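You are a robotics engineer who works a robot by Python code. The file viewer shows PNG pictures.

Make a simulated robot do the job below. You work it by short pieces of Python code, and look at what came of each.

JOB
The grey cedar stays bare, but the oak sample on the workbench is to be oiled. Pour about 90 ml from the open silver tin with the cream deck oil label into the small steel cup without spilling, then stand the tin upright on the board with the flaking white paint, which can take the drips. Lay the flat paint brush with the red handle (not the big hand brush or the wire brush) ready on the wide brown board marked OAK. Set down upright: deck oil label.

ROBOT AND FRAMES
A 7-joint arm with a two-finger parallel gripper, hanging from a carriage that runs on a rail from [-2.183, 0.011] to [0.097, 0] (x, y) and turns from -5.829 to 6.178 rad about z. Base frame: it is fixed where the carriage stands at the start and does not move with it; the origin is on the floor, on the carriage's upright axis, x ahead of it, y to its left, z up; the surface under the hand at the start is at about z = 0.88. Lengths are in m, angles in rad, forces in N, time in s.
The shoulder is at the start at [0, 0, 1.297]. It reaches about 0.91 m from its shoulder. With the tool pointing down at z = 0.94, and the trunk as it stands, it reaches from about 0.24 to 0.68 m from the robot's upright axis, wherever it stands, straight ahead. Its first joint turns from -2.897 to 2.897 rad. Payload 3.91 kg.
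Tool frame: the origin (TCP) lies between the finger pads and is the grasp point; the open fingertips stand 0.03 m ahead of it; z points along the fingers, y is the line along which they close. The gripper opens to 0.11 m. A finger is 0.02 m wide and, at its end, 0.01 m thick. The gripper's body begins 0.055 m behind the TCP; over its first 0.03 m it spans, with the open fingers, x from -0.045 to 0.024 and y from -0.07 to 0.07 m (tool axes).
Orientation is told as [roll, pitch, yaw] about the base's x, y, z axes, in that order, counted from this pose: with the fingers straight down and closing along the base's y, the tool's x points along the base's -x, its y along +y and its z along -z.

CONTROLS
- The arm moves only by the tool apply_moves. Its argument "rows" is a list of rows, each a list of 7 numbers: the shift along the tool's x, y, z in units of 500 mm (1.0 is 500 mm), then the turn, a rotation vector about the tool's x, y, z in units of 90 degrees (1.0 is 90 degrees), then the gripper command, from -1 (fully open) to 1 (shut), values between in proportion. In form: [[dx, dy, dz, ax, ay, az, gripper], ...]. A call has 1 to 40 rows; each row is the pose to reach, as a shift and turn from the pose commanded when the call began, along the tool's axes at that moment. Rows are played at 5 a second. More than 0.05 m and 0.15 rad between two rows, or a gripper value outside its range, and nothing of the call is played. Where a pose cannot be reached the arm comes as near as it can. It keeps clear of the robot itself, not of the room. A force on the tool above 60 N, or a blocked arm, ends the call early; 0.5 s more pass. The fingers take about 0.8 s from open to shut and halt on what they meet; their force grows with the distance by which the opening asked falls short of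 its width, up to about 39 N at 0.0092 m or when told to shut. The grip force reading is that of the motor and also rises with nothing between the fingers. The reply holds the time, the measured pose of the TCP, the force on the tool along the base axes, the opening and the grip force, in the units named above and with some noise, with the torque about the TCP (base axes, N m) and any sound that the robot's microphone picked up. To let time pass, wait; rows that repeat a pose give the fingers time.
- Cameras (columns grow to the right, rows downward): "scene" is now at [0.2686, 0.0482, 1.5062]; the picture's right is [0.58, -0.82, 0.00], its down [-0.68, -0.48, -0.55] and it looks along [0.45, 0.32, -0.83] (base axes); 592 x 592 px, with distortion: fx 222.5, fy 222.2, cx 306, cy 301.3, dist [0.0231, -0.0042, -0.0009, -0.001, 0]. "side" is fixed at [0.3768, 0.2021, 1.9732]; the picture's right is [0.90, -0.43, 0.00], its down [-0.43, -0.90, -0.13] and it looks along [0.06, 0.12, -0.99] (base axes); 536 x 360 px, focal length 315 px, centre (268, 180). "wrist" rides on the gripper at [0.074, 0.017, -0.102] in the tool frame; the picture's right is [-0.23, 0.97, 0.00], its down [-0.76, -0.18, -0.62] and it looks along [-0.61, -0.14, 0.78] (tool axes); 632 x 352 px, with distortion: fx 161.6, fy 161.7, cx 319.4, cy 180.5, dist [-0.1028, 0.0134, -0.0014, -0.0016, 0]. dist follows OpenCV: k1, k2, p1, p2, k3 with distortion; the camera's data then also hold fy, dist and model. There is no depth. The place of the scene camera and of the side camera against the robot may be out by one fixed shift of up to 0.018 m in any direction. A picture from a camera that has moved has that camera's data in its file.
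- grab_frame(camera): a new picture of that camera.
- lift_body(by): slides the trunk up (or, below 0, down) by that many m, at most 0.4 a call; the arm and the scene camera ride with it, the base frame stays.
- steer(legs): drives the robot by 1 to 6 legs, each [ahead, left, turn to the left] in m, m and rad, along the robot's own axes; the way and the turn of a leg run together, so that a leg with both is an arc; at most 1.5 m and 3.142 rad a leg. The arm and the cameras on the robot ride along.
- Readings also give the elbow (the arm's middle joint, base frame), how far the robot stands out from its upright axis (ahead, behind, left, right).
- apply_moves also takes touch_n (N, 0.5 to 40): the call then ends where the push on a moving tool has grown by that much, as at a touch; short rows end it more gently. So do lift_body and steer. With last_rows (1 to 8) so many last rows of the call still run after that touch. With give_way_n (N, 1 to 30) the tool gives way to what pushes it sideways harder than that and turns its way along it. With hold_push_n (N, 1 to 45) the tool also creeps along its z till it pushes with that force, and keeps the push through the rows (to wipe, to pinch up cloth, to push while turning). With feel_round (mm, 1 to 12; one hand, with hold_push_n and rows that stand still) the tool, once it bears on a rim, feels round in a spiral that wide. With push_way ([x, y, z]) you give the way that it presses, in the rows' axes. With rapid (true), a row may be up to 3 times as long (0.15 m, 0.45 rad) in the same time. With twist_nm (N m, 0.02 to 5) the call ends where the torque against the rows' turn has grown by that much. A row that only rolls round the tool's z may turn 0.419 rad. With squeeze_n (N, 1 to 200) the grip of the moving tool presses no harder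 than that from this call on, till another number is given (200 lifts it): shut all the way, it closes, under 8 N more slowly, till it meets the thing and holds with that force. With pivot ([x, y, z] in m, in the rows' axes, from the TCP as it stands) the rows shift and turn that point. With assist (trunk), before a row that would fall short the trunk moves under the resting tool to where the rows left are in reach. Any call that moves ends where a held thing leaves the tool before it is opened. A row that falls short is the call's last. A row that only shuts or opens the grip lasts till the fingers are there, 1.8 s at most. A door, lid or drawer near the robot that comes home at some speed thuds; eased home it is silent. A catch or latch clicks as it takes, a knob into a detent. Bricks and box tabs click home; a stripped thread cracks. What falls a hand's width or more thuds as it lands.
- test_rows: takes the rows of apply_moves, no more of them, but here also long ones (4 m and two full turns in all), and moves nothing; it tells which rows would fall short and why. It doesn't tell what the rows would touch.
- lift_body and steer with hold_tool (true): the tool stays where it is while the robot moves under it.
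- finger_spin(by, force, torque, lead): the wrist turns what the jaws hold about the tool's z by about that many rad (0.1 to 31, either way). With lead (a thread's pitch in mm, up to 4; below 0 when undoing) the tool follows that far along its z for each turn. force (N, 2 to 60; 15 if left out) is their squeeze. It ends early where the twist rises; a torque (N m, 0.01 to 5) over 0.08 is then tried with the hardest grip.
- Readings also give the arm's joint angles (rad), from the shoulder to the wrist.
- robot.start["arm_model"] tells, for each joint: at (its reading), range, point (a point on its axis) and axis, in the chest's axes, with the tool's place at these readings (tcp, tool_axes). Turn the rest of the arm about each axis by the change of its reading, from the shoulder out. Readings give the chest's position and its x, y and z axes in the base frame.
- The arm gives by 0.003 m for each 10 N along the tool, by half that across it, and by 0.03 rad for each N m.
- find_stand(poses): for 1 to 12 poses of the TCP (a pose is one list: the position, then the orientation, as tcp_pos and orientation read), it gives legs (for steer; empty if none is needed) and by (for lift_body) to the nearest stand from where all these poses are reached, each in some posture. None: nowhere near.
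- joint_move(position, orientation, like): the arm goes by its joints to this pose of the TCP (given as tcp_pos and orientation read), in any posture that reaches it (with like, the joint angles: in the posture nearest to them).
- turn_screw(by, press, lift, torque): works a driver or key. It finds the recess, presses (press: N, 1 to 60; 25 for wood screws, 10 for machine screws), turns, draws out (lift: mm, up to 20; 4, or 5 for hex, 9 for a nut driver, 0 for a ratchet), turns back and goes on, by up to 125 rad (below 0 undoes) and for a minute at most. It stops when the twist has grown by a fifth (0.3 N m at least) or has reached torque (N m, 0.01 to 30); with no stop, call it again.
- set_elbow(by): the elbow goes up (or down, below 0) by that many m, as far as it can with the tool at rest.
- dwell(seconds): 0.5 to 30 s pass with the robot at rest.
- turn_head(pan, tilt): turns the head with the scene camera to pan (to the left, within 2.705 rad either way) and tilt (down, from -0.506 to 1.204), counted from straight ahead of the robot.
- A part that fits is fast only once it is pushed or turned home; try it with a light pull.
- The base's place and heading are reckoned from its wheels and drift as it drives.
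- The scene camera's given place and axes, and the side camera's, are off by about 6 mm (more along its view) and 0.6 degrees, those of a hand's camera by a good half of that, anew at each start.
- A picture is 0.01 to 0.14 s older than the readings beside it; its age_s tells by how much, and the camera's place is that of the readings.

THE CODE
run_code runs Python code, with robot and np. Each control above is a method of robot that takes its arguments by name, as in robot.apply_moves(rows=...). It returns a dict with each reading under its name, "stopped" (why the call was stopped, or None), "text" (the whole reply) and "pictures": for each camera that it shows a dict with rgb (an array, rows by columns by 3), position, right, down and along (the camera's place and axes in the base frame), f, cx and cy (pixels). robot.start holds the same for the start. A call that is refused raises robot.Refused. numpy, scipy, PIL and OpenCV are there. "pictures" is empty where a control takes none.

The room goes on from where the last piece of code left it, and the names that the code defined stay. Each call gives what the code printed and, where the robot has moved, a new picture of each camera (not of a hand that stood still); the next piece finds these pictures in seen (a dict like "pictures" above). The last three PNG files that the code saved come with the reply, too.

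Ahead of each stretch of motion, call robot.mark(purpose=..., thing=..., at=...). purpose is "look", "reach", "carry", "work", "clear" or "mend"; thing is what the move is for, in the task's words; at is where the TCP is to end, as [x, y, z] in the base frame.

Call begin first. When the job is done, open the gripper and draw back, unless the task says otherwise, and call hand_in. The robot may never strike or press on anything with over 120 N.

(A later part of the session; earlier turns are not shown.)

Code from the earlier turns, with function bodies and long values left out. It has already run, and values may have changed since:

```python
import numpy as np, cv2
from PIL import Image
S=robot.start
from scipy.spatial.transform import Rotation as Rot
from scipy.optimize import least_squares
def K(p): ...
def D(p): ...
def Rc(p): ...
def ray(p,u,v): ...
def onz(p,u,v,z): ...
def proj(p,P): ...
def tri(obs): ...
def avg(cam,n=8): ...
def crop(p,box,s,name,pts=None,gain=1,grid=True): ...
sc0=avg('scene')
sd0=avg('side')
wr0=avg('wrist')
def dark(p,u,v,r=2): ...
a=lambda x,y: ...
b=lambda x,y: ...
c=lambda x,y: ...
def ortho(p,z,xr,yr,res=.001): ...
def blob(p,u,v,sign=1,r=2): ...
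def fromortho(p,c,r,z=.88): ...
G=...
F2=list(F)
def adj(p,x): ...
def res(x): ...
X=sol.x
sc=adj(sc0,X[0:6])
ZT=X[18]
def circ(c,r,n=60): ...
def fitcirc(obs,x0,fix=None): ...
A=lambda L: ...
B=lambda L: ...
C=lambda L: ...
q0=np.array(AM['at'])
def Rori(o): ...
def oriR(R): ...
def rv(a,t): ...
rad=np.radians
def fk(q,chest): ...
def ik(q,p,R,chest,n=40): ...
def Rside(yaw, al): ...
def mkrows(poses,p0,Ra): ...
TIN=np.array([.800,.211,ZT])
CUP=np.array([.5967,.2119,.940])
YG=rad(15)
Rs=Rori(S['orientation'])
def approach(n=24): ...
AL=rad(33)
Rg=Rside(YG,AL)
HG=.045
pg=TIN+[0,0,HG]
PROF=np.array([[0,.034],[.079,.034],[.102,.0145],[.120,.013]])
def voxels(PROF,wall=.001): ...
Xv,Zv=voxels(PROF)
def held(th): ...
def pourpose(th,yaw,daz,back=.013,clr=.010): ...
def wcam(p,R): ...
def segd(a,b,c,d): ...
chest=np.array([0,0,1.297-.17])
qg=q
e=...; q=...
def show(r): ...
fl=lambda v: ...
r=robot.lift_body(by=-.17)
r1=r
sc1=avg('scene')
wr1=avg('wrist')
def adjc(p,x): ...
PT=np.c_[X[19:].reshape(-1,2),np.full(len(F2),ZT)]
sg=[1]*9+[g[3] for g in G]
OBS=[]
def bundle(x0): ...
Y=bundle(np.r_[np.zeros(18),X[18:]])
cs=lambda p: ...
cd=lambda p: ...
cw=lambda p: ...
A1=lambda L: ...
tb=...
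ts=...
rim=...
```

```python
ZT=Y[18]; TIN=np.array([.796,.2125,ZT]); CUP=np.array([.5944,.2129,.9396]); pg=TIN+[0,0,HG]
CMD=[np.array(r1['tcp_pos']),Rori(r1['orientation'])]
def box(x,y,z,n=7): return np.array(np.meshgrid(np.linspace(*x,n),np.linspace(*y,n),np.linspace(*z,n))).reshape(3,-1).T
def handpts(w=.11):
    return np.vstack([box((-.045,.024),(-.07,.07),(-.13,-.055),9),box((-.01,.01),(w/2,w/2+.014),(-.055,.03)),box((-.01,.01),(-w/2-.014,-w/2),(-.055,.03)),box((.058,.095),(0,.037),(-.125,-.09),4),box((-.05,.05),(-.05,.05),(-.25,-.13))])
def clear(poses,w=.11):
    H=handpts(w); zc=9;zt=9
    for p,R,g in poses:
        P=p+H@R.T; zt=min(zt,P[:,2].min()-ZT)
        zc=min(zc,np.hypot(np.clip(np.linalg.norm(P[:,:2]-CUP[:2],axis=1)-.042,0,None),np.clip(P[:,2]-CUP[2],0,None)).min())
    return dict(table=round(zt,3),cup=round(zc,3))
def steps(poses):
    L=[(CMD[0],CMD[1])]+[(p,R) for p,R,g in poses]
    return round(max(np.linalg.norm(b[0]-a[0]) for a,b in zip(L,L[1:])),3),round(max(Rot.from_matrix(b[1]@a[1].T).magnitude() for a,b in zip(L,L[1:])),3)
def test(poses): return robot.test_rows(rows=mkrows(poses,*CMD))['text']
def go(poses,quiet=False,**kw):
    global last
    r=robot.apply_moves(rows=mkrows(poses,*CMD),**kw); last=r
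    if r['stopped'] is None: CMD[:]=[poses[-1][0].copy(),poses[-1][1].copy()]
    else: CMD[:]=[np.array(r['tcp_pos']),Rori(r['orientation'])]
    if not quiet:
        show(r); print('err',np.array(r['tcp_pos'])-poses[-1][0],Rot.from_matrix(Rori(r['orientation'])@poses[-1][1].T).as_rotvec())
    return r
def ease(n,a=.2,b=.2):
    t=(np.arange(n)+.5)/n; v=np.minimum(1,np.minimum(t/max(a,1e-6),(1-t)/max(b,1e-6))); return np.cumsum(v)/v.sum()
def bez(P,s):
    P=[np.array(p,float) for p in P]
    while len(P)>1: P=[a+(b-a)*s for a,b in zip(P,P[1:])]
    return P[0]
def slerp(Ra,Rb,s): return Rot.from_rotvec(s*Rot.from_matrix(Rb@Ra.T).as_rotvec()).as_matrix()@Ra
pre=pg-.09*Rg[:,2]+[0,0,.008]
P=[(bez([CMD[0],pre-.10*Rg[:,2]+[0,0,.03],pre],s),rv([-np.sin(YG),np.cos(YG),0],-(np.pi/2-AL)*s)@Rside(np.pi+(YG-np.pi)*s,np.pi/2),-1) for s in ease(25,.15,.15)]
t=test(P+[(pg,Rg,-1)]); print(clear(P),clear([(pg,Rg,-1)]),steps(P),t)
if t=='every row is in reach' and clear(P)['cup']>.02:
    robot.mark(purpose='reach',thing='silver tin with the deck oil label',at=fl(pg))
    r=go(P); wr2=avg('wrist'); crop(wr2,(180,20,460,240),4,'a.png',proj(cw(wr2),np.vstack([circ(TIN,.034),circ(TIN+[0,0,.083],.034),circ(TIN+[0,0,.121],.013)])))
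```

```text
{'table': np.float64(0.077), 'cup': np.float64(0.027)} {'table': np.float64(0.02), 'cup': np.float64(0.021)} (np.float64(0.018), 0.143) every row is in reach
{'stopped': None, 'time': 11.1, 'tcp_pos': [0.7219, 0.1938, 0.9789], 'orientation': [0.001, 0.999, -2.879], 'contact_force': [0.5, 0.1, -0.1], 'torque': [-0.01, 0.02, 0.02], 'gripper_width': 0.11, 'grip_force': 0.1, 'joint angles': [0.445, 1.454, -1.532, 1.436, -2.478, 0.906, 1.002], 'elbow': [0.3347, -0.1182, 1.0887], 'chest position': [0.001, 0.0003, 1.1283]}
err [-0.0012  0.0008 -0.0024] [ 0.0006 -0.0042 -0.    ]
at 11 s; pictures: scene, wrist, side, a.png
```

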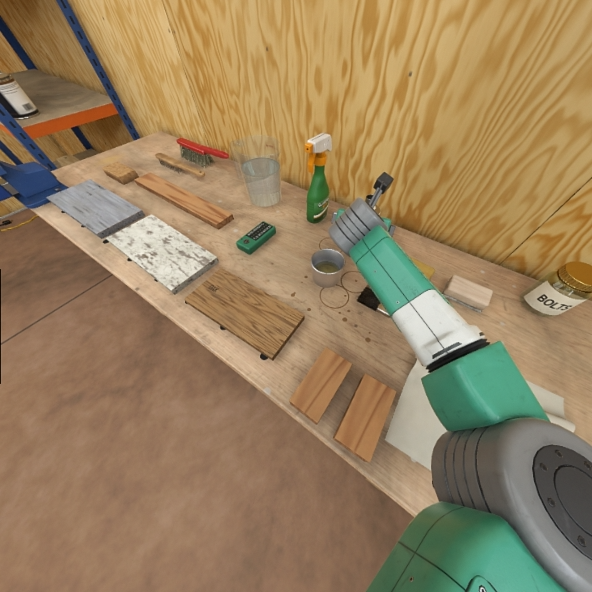

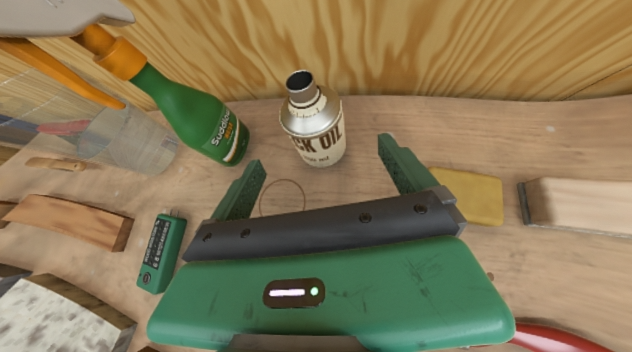

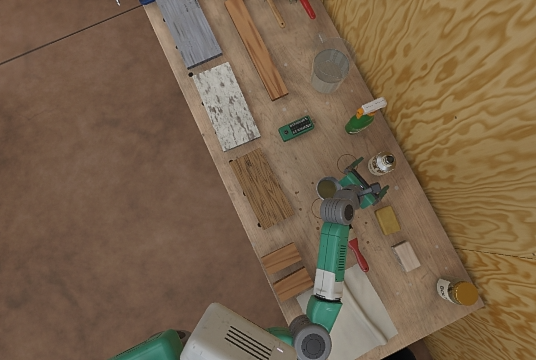

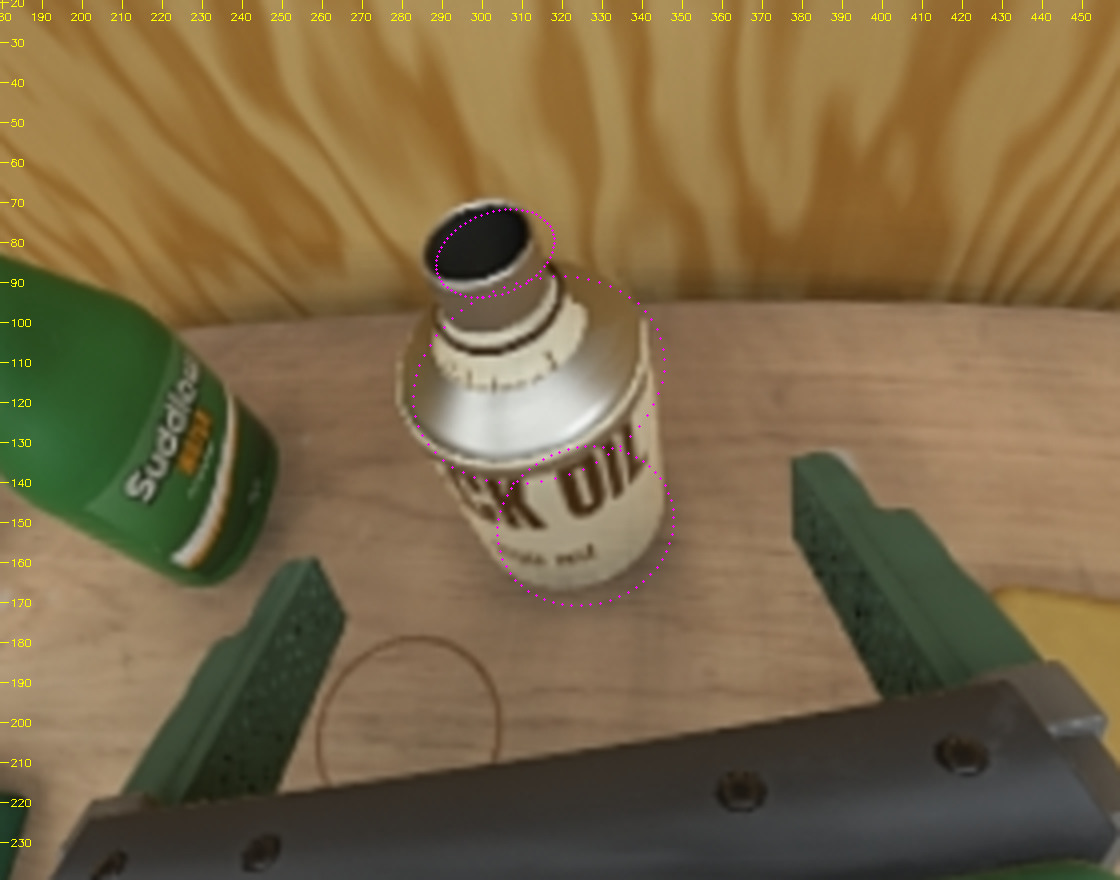

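```python
W2=lambda L:[(180+x/4-.5,20+y/4-.5) for x,y in L]
w=cw(wr2)
print('ring w2',fitcirc([(w,W2([(319,735),(345,672),(415,636),(475,658),(500,720)]))],[.71,.26,.88,.037],fix={2:ZT}))
print('ring sd',fitcirc([(cd(sd0),B([(328,290),(450,170),(572,290),(450,416)]))],[.71,.26,.88,.037],fix={2:ZT}))
print('ring sc',fitcirc([(cs(sc0),A([(258,560),(378,471),(501,570),(430,650)]))],[.71,.26,.88,.037],fix={2:ZT}))
for z in (.997,1.0,1.003):print('mouth',fitcirc([(w,W2([(425,255),(445,218),(490,202),(532,228),(510,268),(462,285)]))],[.8,.21,1,.013],fix={2:z}))
for z in (.959,.962,.965):print('sh',fitcirc([(w,W2([(398,380),(420,438),(490,468),(570,452),(630,405),(648,350)]))],[.8,.21,1,.034],fix={2:z}))
print('base',fitcirc([(w,W2([(500,563),(530,582),(570,587),(620,572),(655,538),(667,500)]))],[.8,.21,1,.034],fix={2:ZT}))
uv=proj(w,[*Y[19+20:19+22],ZT])[0]; print(uv,blob(wr2,550,130,-1,5),onz(w,*blob(wr2,550,130,-1,5),ZT),Y[39:41])
Rm=Rori(r['orientation']); pm=np.array(r['tcp_pos'])
fp=np.array([[sx*.01,sy*.055,z] for sx in(-1,1) for sy in(-1,1) for z in np.linspace(-.03,.03,13)])
crop(wr2,(220,55,440,215),5,'a.png',proj(w,pm+fp@Rm.T))
```

```text
ring w2 (array([0.7105, 0.2667, 0.8793, 0.0354]), np.float64(0.00010867594868449934))
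ring sd (array([0.7044, 0.2623, 0.8793, 0.036 ]), np.float64(0.00045818485554013005))
ring sc (array([0.7052, 0.2634, 0.8793, 0.0356]), np.float64(0.00040261175750012956))
mouth (array([0.8037, 0.219 , 0.997 , 0.0129]), np.float64(0.00026628901983398874))
mouth (array([0.8   , 0.2173, 1.    , 0.0125]), np.float64(0.0002581950407557801))
mouth (array([0.7963, 0.2156, 1.003 , 0.0121]), np.float64(0.0002501010617450092))
sh (array([0.804 , 0.2189, 0.959 , 0.0356]), np.float64(0.0002359185351479013))
sh (array([0.8013, 0.2177, 0.962 , 0.0348]), np.float64(0.00023074105782448952))
sh (array([0.7986, 0.2165, 0.965 , 0.034 ]), np.float64(0.00022556358050724315))
base (array([0.8058, 0.2189, 0.8793, 0.0371]), np.float64(9.173043322378263e-05))
[554.393  132.1206] (np.float64(549.928915940732), np.float64(128.50137458884012)) [ 0.8528 -0.1154  0.8793] [ 0.8466 -0.119 ]
at 11 s; pictures: a.png
```

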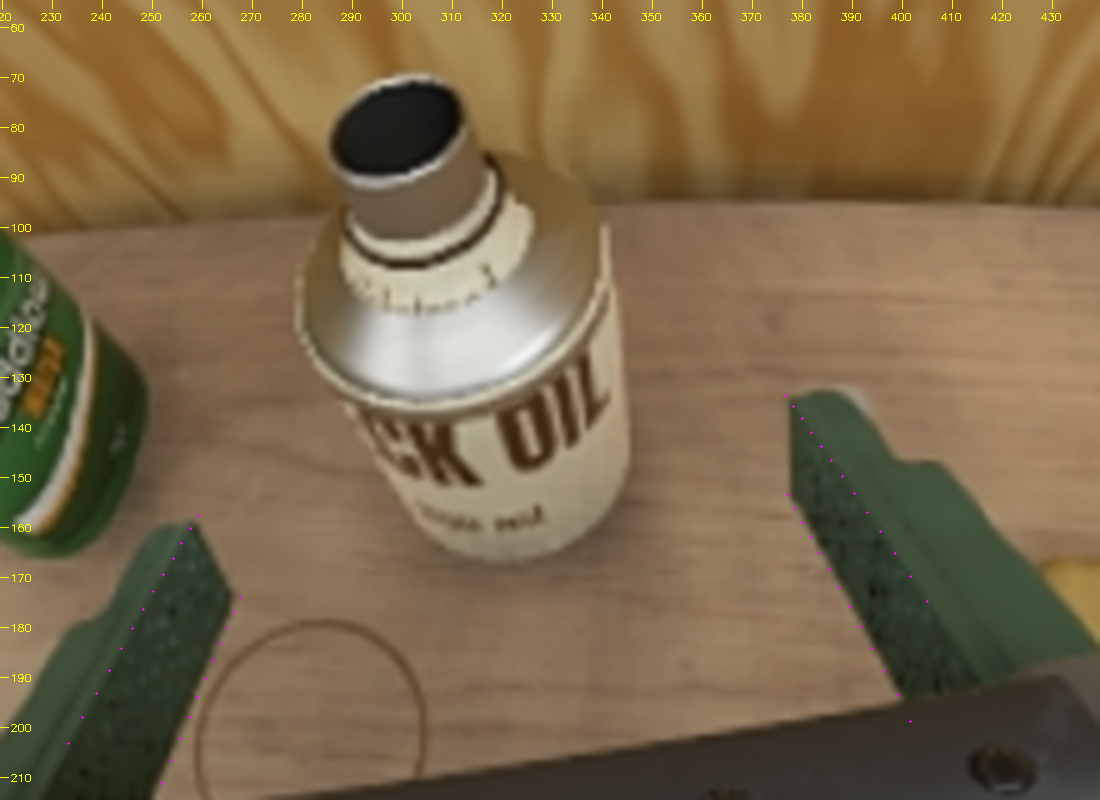

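```python
g=robot.grab_frame(camera='wrist'); print(g.keys(), g['text'])
TIN=np.array([.8015,.2175,ZT]); pg=TIN+[0,0,HG]
CMD[0]=np.array(last['tcp_pos'])
P=[(bez([CMD[0],pg-.04*Rg[:,2],pg],s),Rg,-1) for s in ease(8,.3,.5)]
t=test(P); print(t,clear(P),steps(P))
if t=='every row is in reach':
    robot.mark(purpose='reach',thing='silver tin with the deck oil label',at=fl(pg))
    r=go(P); wr3=avg('wrist',4)
    if r['stopped'] is None and np.linalg.norm(np.array(r['tcp_pos'])-pg)<.005 and np.linalg.norm(r['contact_force'])<3:
        r=go([(pg,Rg,1)],squeeze_n=25); wr4=avg('wrist')
        pts=np.vstack([circ(TIN,.0345),circ(TIN+[0,0,.083],.0347),circ(TIN+[0,0,.120],.0127)])
        crop(wr3,(200,40,440,240),4,'a.png',proj(cw(wr3),pts)); crop(wr4,(200,40,440,240),4,'b.png',proj(cw(wr4),pts))
```

```text
dict_keys(['stopped', 'text', 'taken', 'pictures']) taken
every row is in reach {'table': np.float64(0.02), 'cup': np.float64(0.024)} (np.float64(0.022), 0.0)
{'stopped': None, 'time': 13.1, 'tcp_pos': [0.8036, 0.2162, 0.926], 'orientation': [0.003, 0.999, -2.878], 'contact_force': [0.0, 0.0, -0.3], 'torque': [-0.02, -0.03, 0.01], 'gripper_width': 0.11, 'grip_force': 0.0, 'joint angles': [0.176, 1.401, -1.529, 0.887, -2.375, 0.651, 0.796], 'elbow': [0.3556, -0.0229, 1.0689], 'chest position': [0.0011, 0.0003, 1.1283]}
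err [ 0.0021 -0.0013  0.0017] [-0.0005 -0.0044 -0.0007]
{'stopped': None, 'time': 15.1, 'tcp_pos': [0.8035, 0.2164, 0.9258], 'orientation': [0.003, 0.999, -2.878], 'contact_force': [-0.4, 0.5, 0.6], 'mean force': [-0.11, -0.06, -0.07], 'torque': [-0.02, -0.01, -0.01], 'gripper_width': 0.0649, 'grip_force': 24.2, 'joint angles': [0.176, 1.401, -1.529, 0.887, -2.375, 0.651, 0.798], 'elbow': [0.3556, -0.0229, 1.0689], 'chest position': [0.0011, 0.0003, 1.1283]}
err [ 0.002  -0.0011  0.0015] [-0.0005 -0.0044 -0.0007]
at 15 s; pictures: scene, wrist, side, a.png, b.png
```

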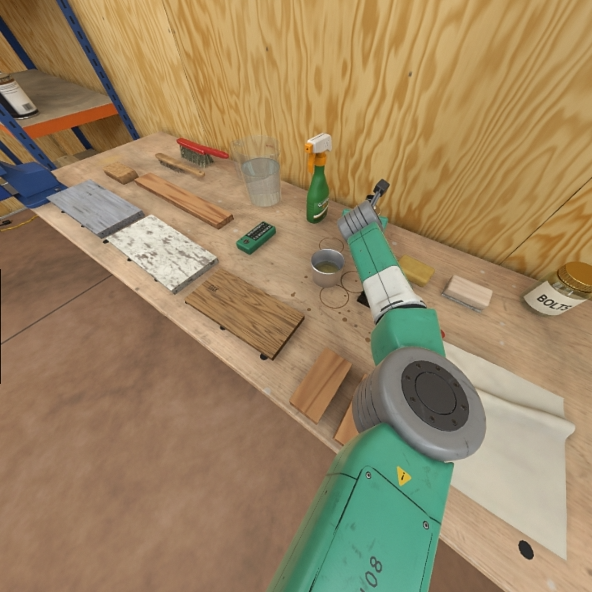

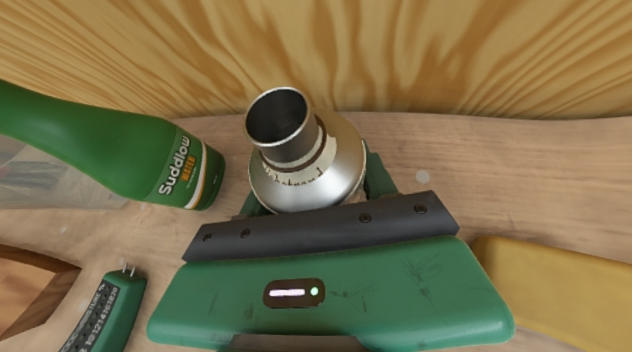

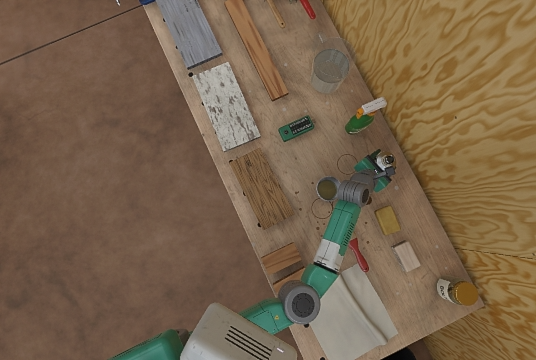

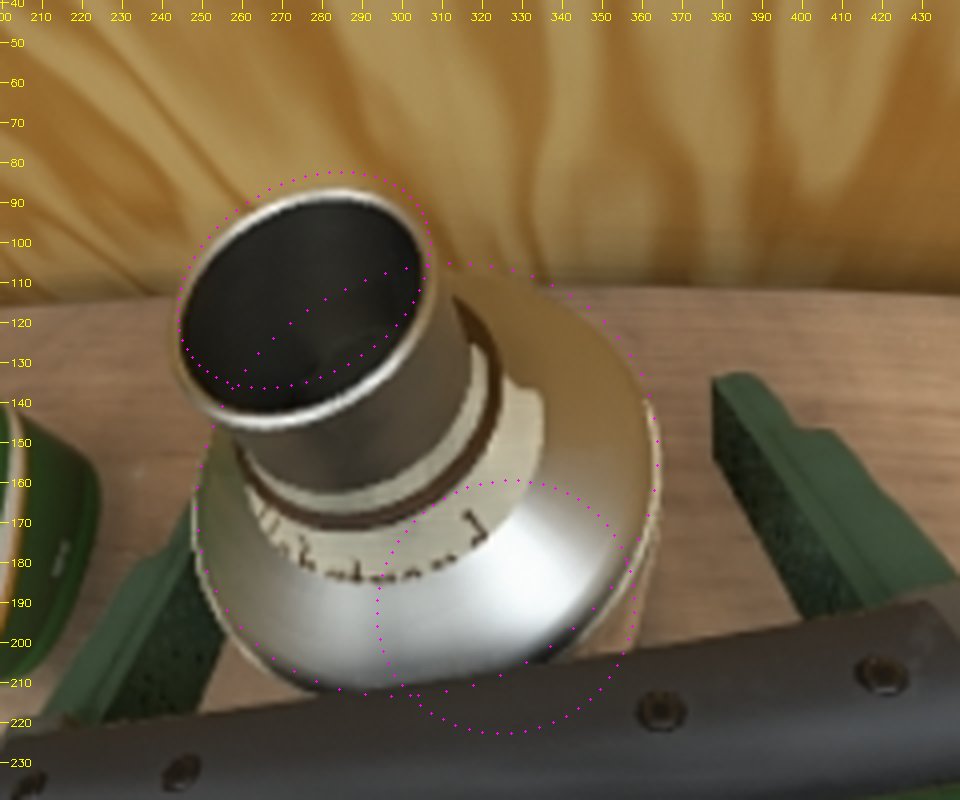

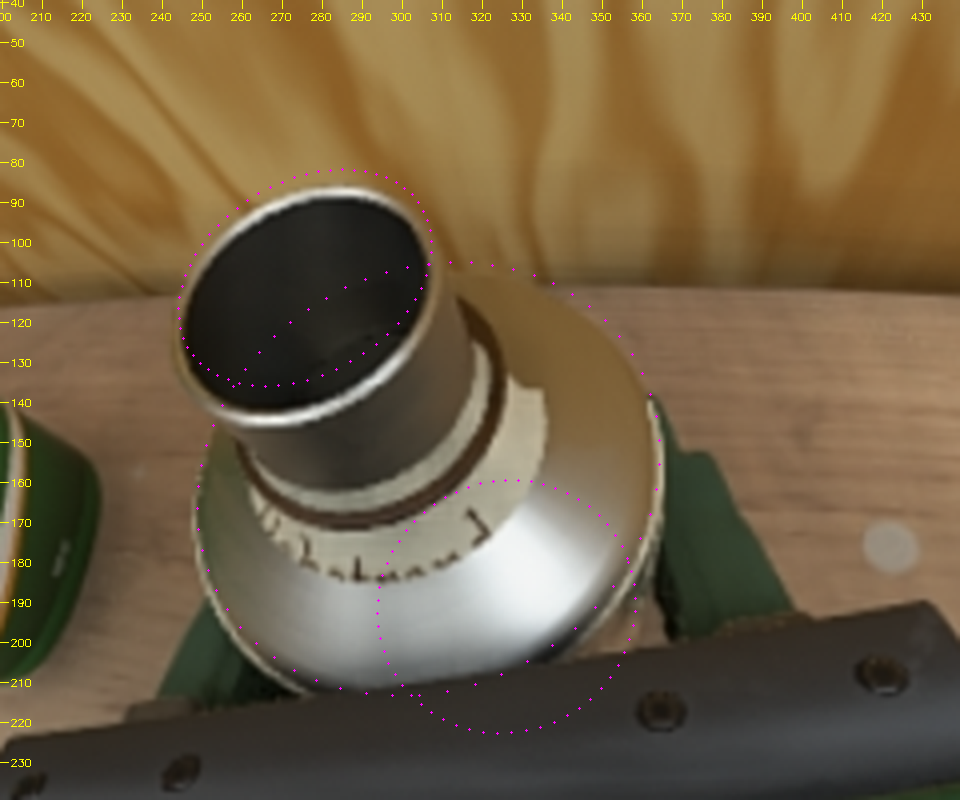

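```python
W4=lambda L:[(200+x/4-.5,40+y/4-.5) for x,y in L]
w=cw(wr4); pm=np.array(last['tcp_pos']); Rm=Rori(last['orientation']); CMD[:]=[pm.copy(),Rm.copy()]
mp=W4([(340,191),(270,210),(205,270),(180,345),(215,408),(270,421),(345,398),(405,350),(436,275),(405,210)])
for z in (.997,.9985,1.0,1.0015): print(fitcirc([(w,mp)],[.8,.21,1,.013],fix={2:z}))
for z in (.959,.961,.963): print(fitcirc([(w,W4([(195,520),(208,590),(240,645),(300,694),(590,640),(640,560),(664,460),(655,405)]))],[.8,.21,1,.034],fix={2:z}))
m=fitcirc([(w,mp)],[.8,.21,1,.013],fix={2:.9993})[0]
MT=Rm.T@(m[:3]-pm); AT=Rm.T@np.array([0,0,1.]); RG=Rm.copy(); PGR=pm.copy(); print('mouth-tcp',m[:3]-pm,MT)
PROF=np.array([[0,.034],[.082,.035],[.102,.0145],[.120,.013]])
def Rhold(yaw): return rv([0,0,1],yaw-YG)@RG
YP,DAZ=rad(45),rad(105)
def pourpose(th,back=.013,clr=.010):
    d=np.array([np.cos(DAZ),np.sin(DAZ),0]); T=rv(np.cross([0,0,1],d),th); R=T@Rhold(YP)
    hh=np.linspace(0,PROF[-1,0],241); rr=np.interp(hh,PROF[:,0],PROF[:,1])
    u=(hh-hh[-1])*np.sin(th)+(rr-rr[-1])*np.cos(th)-back; w=(hh-hh[-1])*np.cos(th)-(rr-rr[-1])*np.sin(th)
    du=np.clip(-.0415-u,0,None); m=du<clr
    H=max(.02,np.max(-w[m]+np.sqrt(clr**2-du[m]**2)))
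    lip=CUP-back*d+[0,0,H]
    return lip-T@(PROF[-1,1]*d)-R@MT,R,lip
TP=np.vstack([circ([0,0,h-.12],np.interp(h,*PROF.T),48) for h in np.linspace(0,.12,41)])@RG+MT
def tclear(poses):
    o=[]
    for p,R,g in poses:
        P=p+TP@R.T; o.append(np.hypot(np.clip(np.linalg.norm(P[:,:2]-CUP[:2],axis=1)-.0415,0,None),np.clip(P[:,2]-CUP[2],0,None)).min())
    return np.round(o,3)
pe,Re,_=pourpose(rad(35),back=.02,clr=.02); dd=np.array([np.cos(DAZ),np.sin(DAZ),0]); hax=np.cross([0,0,1],dd)
sm=lambda s,a,b:(lambda t:t*t*(3-2*t))(np.clip((s-a)/(b-a),0,1))
P=[(bez([pm,pm+[-.005,0,.10],[.70,.145,1.02],pe],s),rv(hax,rad(35)*sm(s,.5,1.0))@Rhold(YG+(YP-YG)*sm(s,.1,.9)),1) for s in ease(20,.25,.4)]
t=test(P+[(*pourpose(rad(a))[:2],1) for a in range(40,116,5)]); print(t,clear(P,.066),steps(P),tclear(P),pe)
Q=[(*pourpose(rad(a))[:2],1) for a in range(40,116,5)]; print(clear(Q,.066),tclear(Q))
if t=='every row is in reach' and tclear(P).min()>.015 and clear(P,.066)['cup']>.018 and steps(P)[1]<.15:
    robot.mark(purpose='carry',thing='silver tin with the deck oil label',at=fl(pe))
    r=go(P); r=robot.dwell(seconds=4); show(r); W0=r['mean force']
    wr5=avg('wrist'); sc5=avg('scene'); sd5=avg('side')
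    crop(wr5,(170,60,390,230),5,'a.png',proj(cw(wr5),np.vstack([circ(CUP,.0404),circ(CUP-[0,0,.039],.0348)])))
```

```text
(array([0.8003, 0.2181, 0.997 , 0.0134]), np.float64(0.00021513110090254963))
(array([0.799 , 0.217 , 0.9985, 0.0129]), np.float64(0.00020802306779047597))
(array([0.7977, 0.2159, 1.    , 0.0125]), np.float64(0.00020091503595976563))
(array([0.7964, 0.2149, 1.0015, 0.012 ]), np.float64(0.0001938070017689775))
(array([0.8007, 0.2183, 0.959 , 0.0363]), np.float64(0.0002052752824706231))
(array([0.7998, 0.2175, 0.961 , 0.0355]), np.float64(0.00020035254696292338))
(array([0.7988, 0.2167, 0.963 , 0.0346]), np.float64(0.00019542981146472989))
mouth-tcp [-0.0052  0.      0.0735] [ 0.0591 -0.0013 -0.044 ]
every row is in reach {'table': np.float64(0.024), 'cup': np.float64(0.002)} (np.float64(0.019), 0.134) [0.128 0.127 0.126 0.123 0.117 0.108 0.097 0.086 0.075 0.063 0.053 0.044
 0.039 0.035 0.031 0.027 0.024 0.022 0.02  0.02 ] [0.6178 0.1449 0.9888]
{'table': np.float64(0.031), 'cup': np.float64(0.0)} [0.01  0.01  0.01  0.01  0.01  0.01  0.01  0.01  0.01  0.011 0.01  0.01
 0.011 0.014 0.018 0.02 ]
at 15 s; pictures: scene, wrist, side
```

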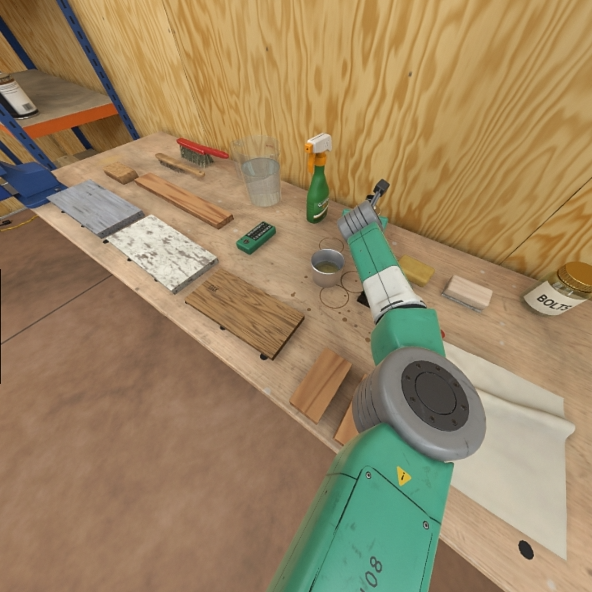

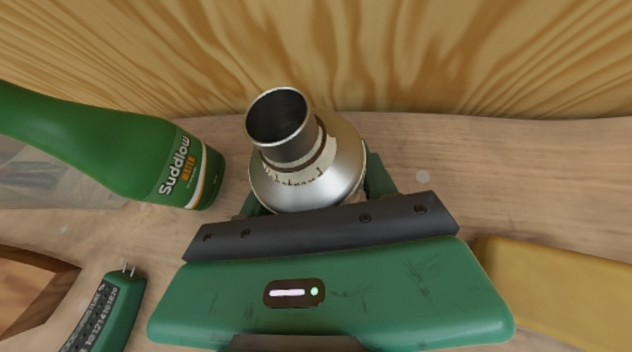

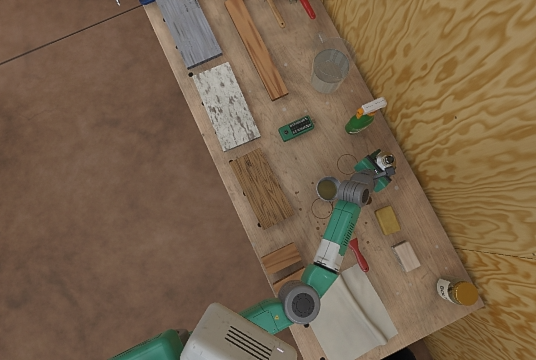

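```python
def who(p,R,w=.066):
    H=handpts(w); P=p+H@R.T; d=np.hypot(np.clip(np.linalg.norm(P[:,:2]-CUP[:2],axis=1)-.042,0,None),np.clip(P[:,2]-CUP[2],0,None)); i=d.argmin(); return round(d[i],3),H[i],P[i]-CUP
for p,R,g in P[::2]+Q[::2]: print(p,*who(p,R))
```

```text
[0.8034 0.2164 0.928 ] 0.028 [-0.05 -0.05 -0.15] [0.048  0.0123 0.0274]
[0.8013 0.2155 0.9444] 0.04 [-0.05 -0.05 -0.13] [0.0622 0.0157 0.033 ]
[0.7918 0.21   0.971 ] 0.061 [-0.05 -0.05 -0.13] [0.0525 0.0078 0.0596]
[0.7714 0.1979 0.9935] 0.064 [-0.045  -0.07   -0.0737] [0.0712 0.0192 0.0559]
[0.7435 0.1827 1.0056] 0.059 [-0.045 -0.07  -0.055] [ 0.0535 -0.0031  0.0578]
[0.7103 0.1671 1.0089] 0.057 [-0.045 -0.07  -0.055] [ 0.0176 -0.0334  0.0573]
[0.675  0.1543 1.0052] 0.037 [-0.01  -0.047  0.03 ] [ 0.0661 -0.0218  0.025 ]
[0.6468 0.1476 0.9985] 0.016 [-0.01  -0.047  0.03 ] [ 0.0383 -0.0367  0.012 ]
[0.6282 0.1453 0.9925] 0.006 [-0.01  -0.047  0.03 ] [ 0.0205 -0.0423  0.004 ]
[0.619  0.1449 0.9892] 0.002 [-0.0067 -0.047   0.03  ] [ 0.0123 -0.0406  0.0021]
[0.6172 0.1474 0.9737] 0.0 [-0.0033 -0.047   0.0158] [ 0.0024 -0.0418 -0.0045]
[0.6191 0.14   0.9666] 0.003 [ 0.01   -0.047   0.0017] [-0.0011 -0.0446 -0.002 ]
[0.6206 0.1345 0.9662] 0.013 [ 0.01   -0.047  -0.0125] [-0.0091 -0.0545  0.0011]
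[0.6215 0.1311 0.9698] 0.021 [ 0.01   -0.047  -0.0125] [-0.0069 -0.0627 -0.0005]
[0.6219 0.1298 0.9752] 0.024 [ 0.024  -0.0525 -0.055 ] [-0.0397 -0.0451  0.0158]
[0.6216 0.1306 0.9779] 0.022 [ 0.024  -0.0525 -0.055 ] [-0.0389 -0.0483  0.0093]
[0.6208 0.1337 0.9839] 0.023 [ 0.024  -0.0525 -0.055 ] [-0.0382 -0.0509  0.0071]
[0.6195 0.1388 0.9957] 0.025 [ 0.095  0.    -0.09 ] [-0.0277  0.0411  0.0234]
at 15 s; pictures: none, as the robot has not moved
```

```python
ALLP=np.vstack([TP,handpts(.066),box((-.01,.01),(-.047,-.047),(-.055,.03),14)])
def pourpose(th,back=.013,clr=.011):
    T=rv(hax,th); R=T@Rhold(YP); lip=CUP-back*dd; p=lip-T@(PROF[-1,1]*dd)-R@MT
    Pp=p+ALLP@R.T; du=np.clip(np.linalg.norm(Pp[:,:2]-CUP[:2],axis=1)-.0415,0,None); m=du<clr
    H=max(.02,np.max(CUP[2]-Pp[m,2]+np.sqrt(clr**2-du[m]**2)))
    return p+[0,0,H],R,lip+[0,0,H]
for a in range(35,116,5): print(a,pourpose(rad(a))[0],round(pourpose(rad(a))[2][2]-CUP[2],3))
pe,Re,_=pourpose(rad(35),back=.022,clr=.02)
P=[(bez([pm,pm+[-.005,0,.10],[.70,.145,1.025],pe],s),rv(hax,rad(35)*sm(s,.5,1.0))@Rhold(YG+(YP-YG)*sm(s,.1,.9)),1) for s in ease(20,.25,.4)]
Q=[(*pourpose(rad(a))[:2],1) for a in range(40,116,5)]
t=test(P+Q); print(t,clear(P,.066),steps(P),tclear(P),pe,clear(Q,.066))
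if t=='every row is in reach' and tclear(P).min()>.015 and clear(P,.066)['cup']>.018 and steps(P)[1]<.15:
    robot.mark(purpose='carry',thing='silver tin with the deck oil label',at=fl(pe))
    r=go(P); r=robot.dwell(seconds=4); show(r); W0=r['mean force']
    wr5=avg('wrist'); sc5=avg('scene'); sd5=avg('side')
    crop(wr5,(170,60,390,230),5,'a.png',proj(cw(wr5),np.vstack([circ(CUP,.0404),circ(CUP-[0,0,.039],.0348)])))
```

```text
35 [0.616  0.1517 0.9999] 0.114
40 [0.6172 0.1474 1.0009] 0.11
45 [0.6182 0.1435 0.9982] 0.102
50 [0.6191 0.14   0.9968] 0.095
55 [0.6199 0.137  0.9858] 0.079
60 [0.6206 0.1345 0.9673] 0.054
65 [0.6211 0.1325 0.9686] 0.049
70 [0.6215 0.1311 0.9709] 0.045
75 [0.6218 0.1301 0.9736] 0.042
80 [0.6219 0.1298 0.9759] 0.038
85 [0.6218 0.1299 0.9773] 0.032
90 [0.6216 0.1306 0.9793] 0.028
95 [0.6213 0.1319 0.9809] 0.023
100 [0.6208 0.1337 0.9839] 0.02
105 [0.6202 0.136  0.9899] 0.02
110 [0.6195 0.1388 0.9957] 0.02
115 [0.6186 0.1421 1.0013] 0.02
every row is in reach {'table': np.float64(0.024), 'cup': np.float64(0.02)} (np.float64(0.019), 0.134) [0.128 0.127 0.126 0.123 0.117 0.108 0.098 0.087 0.076 0.065 0.056 0.049
 0.044 0.041 0.039 0.038 0.036 0.034 0.033 0.033] [0.6183 0.143  1.0082] {'table': np.float64(0.032), 'cup': np.float64(0.011)}
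{'stopped': None, 'time': 19.7, 'tcp_pos': [0.6178, 0.1421, 1.009], 'orientation': [0.627, 0.564, -1.895], 'contact_force': [-0.1, 0.1, -3.7], 'torque': [0.02, 0.01, 0.02], 'gripper_width': 0.0651, 'grip_force': 24.4, 'joint angles': [0.693, 1.742, -1.649, 1.833, -2.133, 0.955, 0.339], 'elbow': [0.2931, -0.196, 1.1847], 'chest position': [-0.0002, 0.0004, 1.1271]}
err [-0.0005 -0.0009  0.0008] [0.0023 0.0017 0.0019]
{'stopped': None, 'time': 23.7, 'tcp_pos': [0.6176, 0.1423, 1.009], 'orientation': [0.629, 0.56, -1.893], 'contact_force': [-0.4, 0.3, -1.7], 'mean force': [-0.03, 0.1, -2.55], 'torque': [-0.01, -0.01, -0.03], 'gripper_width': 0.0651, 'grip_force': 24.2, 'joint angles': [0.693, 1.744, -1.651, 1.834, -2.135, 0.956, 0.34], 'elbow': [0.2977, -0.1953, 1.1872], 'chest position': [-0.0002, 0.0005, 1.1271]}
at 24 s; pictures: scene, wrist, side, a.png
```

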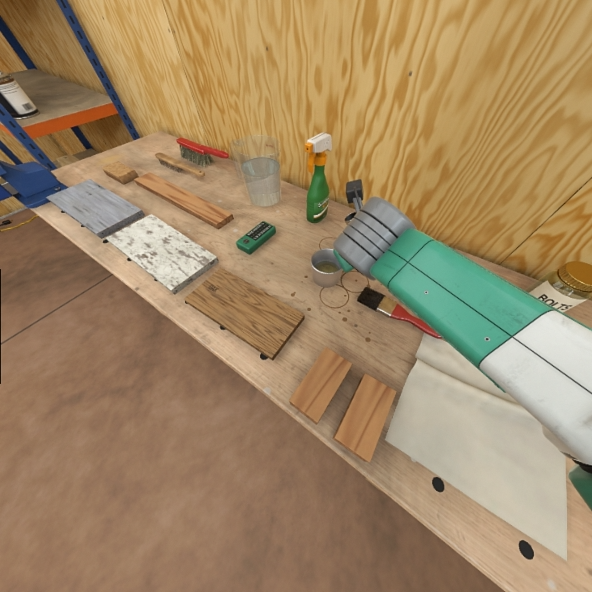

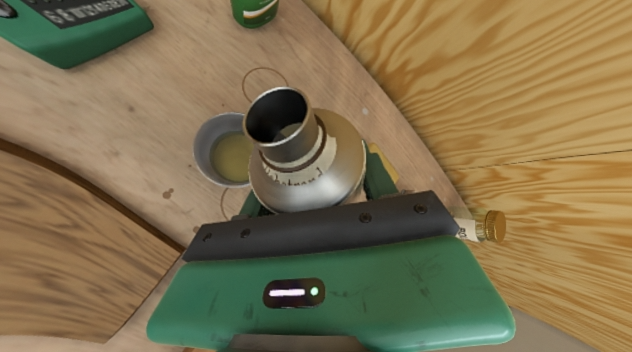

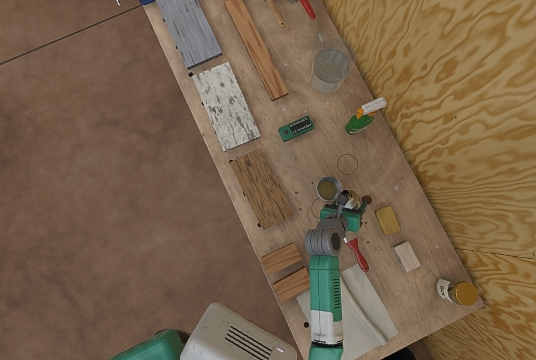

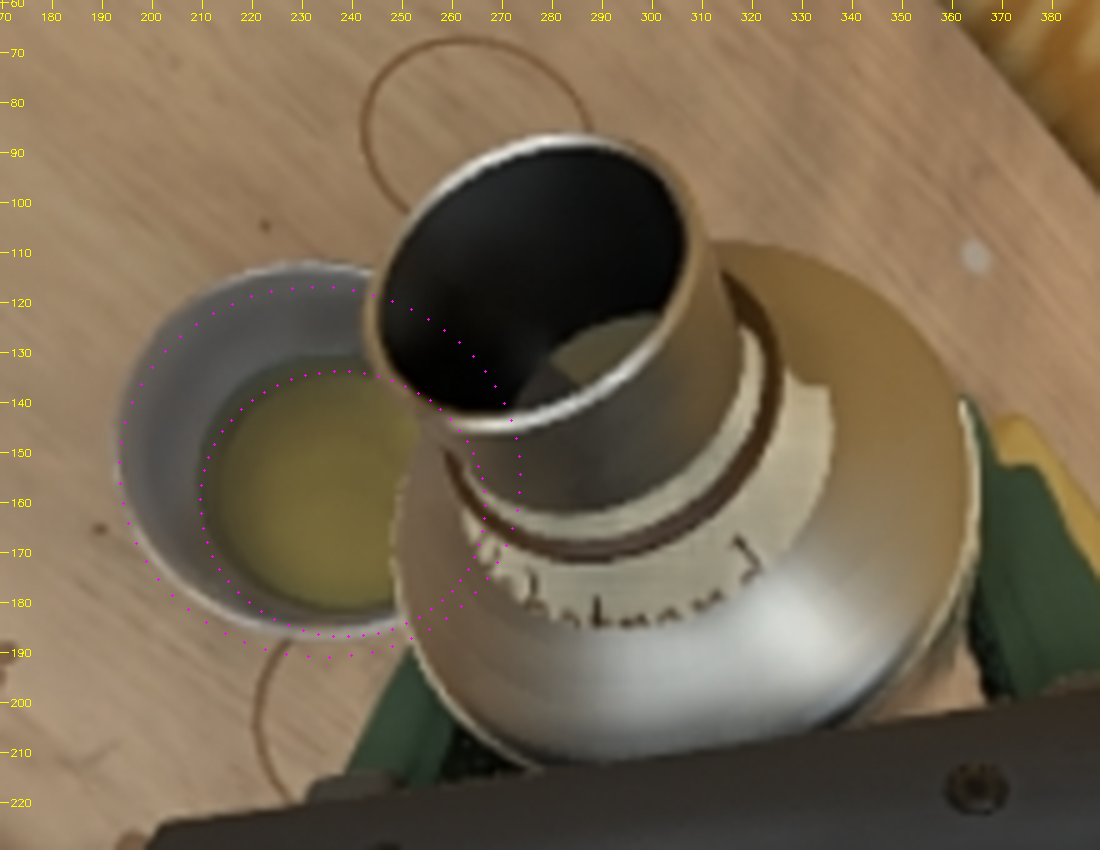

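```python
from scipy.ndimage import map_coordinates, gaussian_filter1d
W5=lambda L:[(170+x/5-.5,60+y/5-.5) for x,y in L]
w=cw(wr5)
rp=W5([(360,269),(310,263),(240,273),(180,307),(135,370),(117,450),(128,520),(165,578),(230,620),(320,638),(385,628)])
op=W5([(350,355),(290,360),(240,388),(208,435),(200,490),(222,555),(270,595),(330,611),(385,605)])
for z in(.937,.9396,.942): print('rim',fitcirc([(w,rp)],[.6,.21,1,.04],fix={2:z}))
for z in(.897,.9005,.904): print('oil',fitcirc([(w,op)],[.6,.21,1,.04],fix={2:z}))
print('ring',fitcirc([(w,W5([(405,207),(364,130),(395,62),(460,39),(540,62),(585,120)]))],[.71,.26,1,.04],fix={2:ZT}))
PT=np.c_[Y[19:].reshape(-1,2),np.full(len(F2),ZT)]
for j,uv,s_ in((1,W5([(100,528)])[0],1),(9,W5([(976,256)])[0],-1)): print(onz(w,*blob(wr5,*uv,s_,3 if s_>0 else 5),ZT),PT[j])
c5=fitcirc([(w,rp)],[.6,.21,1,.04],fix={2:.9396})[0]
def rwall(dep): return .0393-(.0393-.0350)*dep/.039
def unroll(p,c,az=(0,360),dep=(-.008,.056)):
    a=np.radians(np.arange(az[0],az[1],.5)); d=np.arange(dep[0],dep[1],.0002); Dp,Az=np.meshgrid(d,a,indexing='ij'); r=rwall(Dp)
    uv=proj(p,np.c_[(c[0]+r*np.cos(Az)).ravel(),(c[1]+r*np.sin(Az)).ravel(),(c[2]-Dp).ravel()]).reshape(*Dp.shape,2).astype(np.float32)
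    return cv2.remap(np.asarray(p['rgb'],np.float32),uv[...,0],uv[...,1],cv2.INTER_CUBIC),d
def unpic(p,c,az=(0,360)):
    im,d=unroll(p,c,az); im=np.ascontiguousarray(np.clip(im*1.5,0,255).astype(np.uint8))
    for k in range(0,56,5):
        y=int((k/1000-d[0])/.0002); cv2.line(im,(0,y),(10,y),(255,255,0),1); cv2.putText(im,str(k),(12,y+4),0,.4,(255,255,0),1)
    for k in range(az[0],az[1],30): cv2.putText(im,str(k),((k-az[0])*2,10),0,.35,(255,255,0),1)
    return im
Image.fromarray(np.vstack([unpic(w,c5,(-90,270)),unpic(cw(wr1),CUP,(-90,270)),unpic(cs(sc1),CUP,(-90,270))])).save('a.png')
```

```text
rim (array([0.5978, 0.2172, 0.937 , 0.0417]), np.float64(0.0004362208106119486))
rim (array([0.5976, 0.2165, 0.9396, 0.0412]), np.float64(0.0004302270271261146))
rim (array([0.5973, 0.2159, 0.942 , 0.0406]), np.float64(0.00042469430397464253))
oil (array([0.5979, 0.2184, 0.897 , 0.0345]), np.float64(0.00019125278981583255))
oil (array([0.5976, 0.2177, 0.9005, 0.034 ]), np.float64(0.00018833258232184237))
oil (array([0.5973, 0.2169, 0.904 , 0.0335]), np.float64(0.0001854123748232647))
ring (array([0.7083, 0.2686, 0.8793, 0.0351]), np.float64(0.00029992921652670915))
[0.5476 0.2574 0.8793] [0.565  0.2559 0.8793]
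[0.824  0.1218 0.8793] [0.8192 0.1152 0.8793]
at 24 s; pictures: a.png
```

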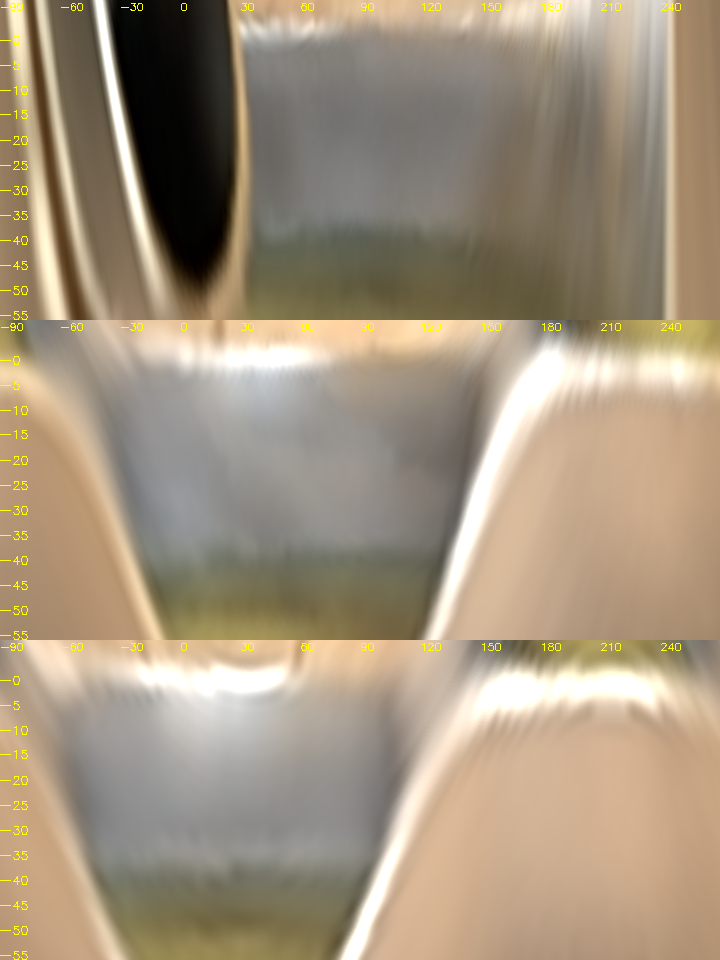

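```python
CUP0=CUP.copy(); CUP=np.array([.5976,.2167,.940])
kn=[35,45,55,60,65,70,75,80,85,90,95,100,105,110,115]; bk=[.022,.022,.019,.016,.015,.014,.013,.013,.013,.013,.012,.012,.011,.010,.010]
PP=np.array([pourpose(rad(a),back=b_,clr=.010)[0] for a,b_ in zip(kn,bk)]); print(PP[:6])
PP[0]=CMD[0]; PP[1,2]=max(PP[1,2],.991); PP[2,2]=max(PP[2,2],.974); PP[3,2]=max(PP[3,2],.969)
from scipy.interpolate import PchipInterpolator
pf=PchipInterpolator(kn,PP)
pose=lambda a:(pf(a),rv(hax,rad(a))@Rhold(YP),1)
P=[pose(35+28*s) for s in ease(12,.25,.6)]
print(clear(P,.066),tclear(P),steps(P))
if clear(P,.066)['cup']>=.009 and tclear(P).min()>=.009:
    robot.mark(purpose='work',thing='pour deck oil from the tin into the small steel cup',at=fl(pf(85)))
    r=go(P); TH=63
    wr6=avg('wrist',3)
    crop(wr6,(100,30,340,190),5,'a.png',proj(cw(wr6),np.vstack([circ(CUP,.0408),circ(CUP-[0,0,.0385],.0343)])))
    Image.fromarray(unpic(cw(wr6),CUP,(-90,270))).save('b.png')
```

```text
[[0.6215 0.1468 0.9979]
 [0.6237 0.1386 0.9919]
 [0.6247 0.135  0.9619]
 [0.6246 0.1354 0.9649]
 [0.6249 0.1344 0.9671]
 [0.625  0.1339 0.9698]]
{'table': np.float64(0.032), 'cup': np.float64(0.01)} [0.035 0.035 0.035 0.032 0.028 0.023 0.019 0.015 0.013 0.012 0.011 0.011] (np.float64(0.008), 0.071)
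{'stopped': None, 'time': 26.6, 'tcp_pos': [0.6236, 0.1367, 0.9686], 'orientation': [0.891, 0.134, -1.799], 'contact_force': [0.4, 0.7, -3.2], 'torque': [0.03, -0.03, -0.01], 'gripper_width': 0.0651, 'grip_force': 24.3, 'joint angles': [0.518, 1.817, -1.862, 1.812, -2.351, 1.194, 0.309], 'elbow': [0.3225, -0.1426, 1.2036], 'chest position': [-0.0002, 0.0004, 1.1271]}
err [-0.0011  0.0019  0.0011] [-0.0053  0.0056  0.0031]
at 27 s; pictures: scene, wrist, side, a.png, b.png
```

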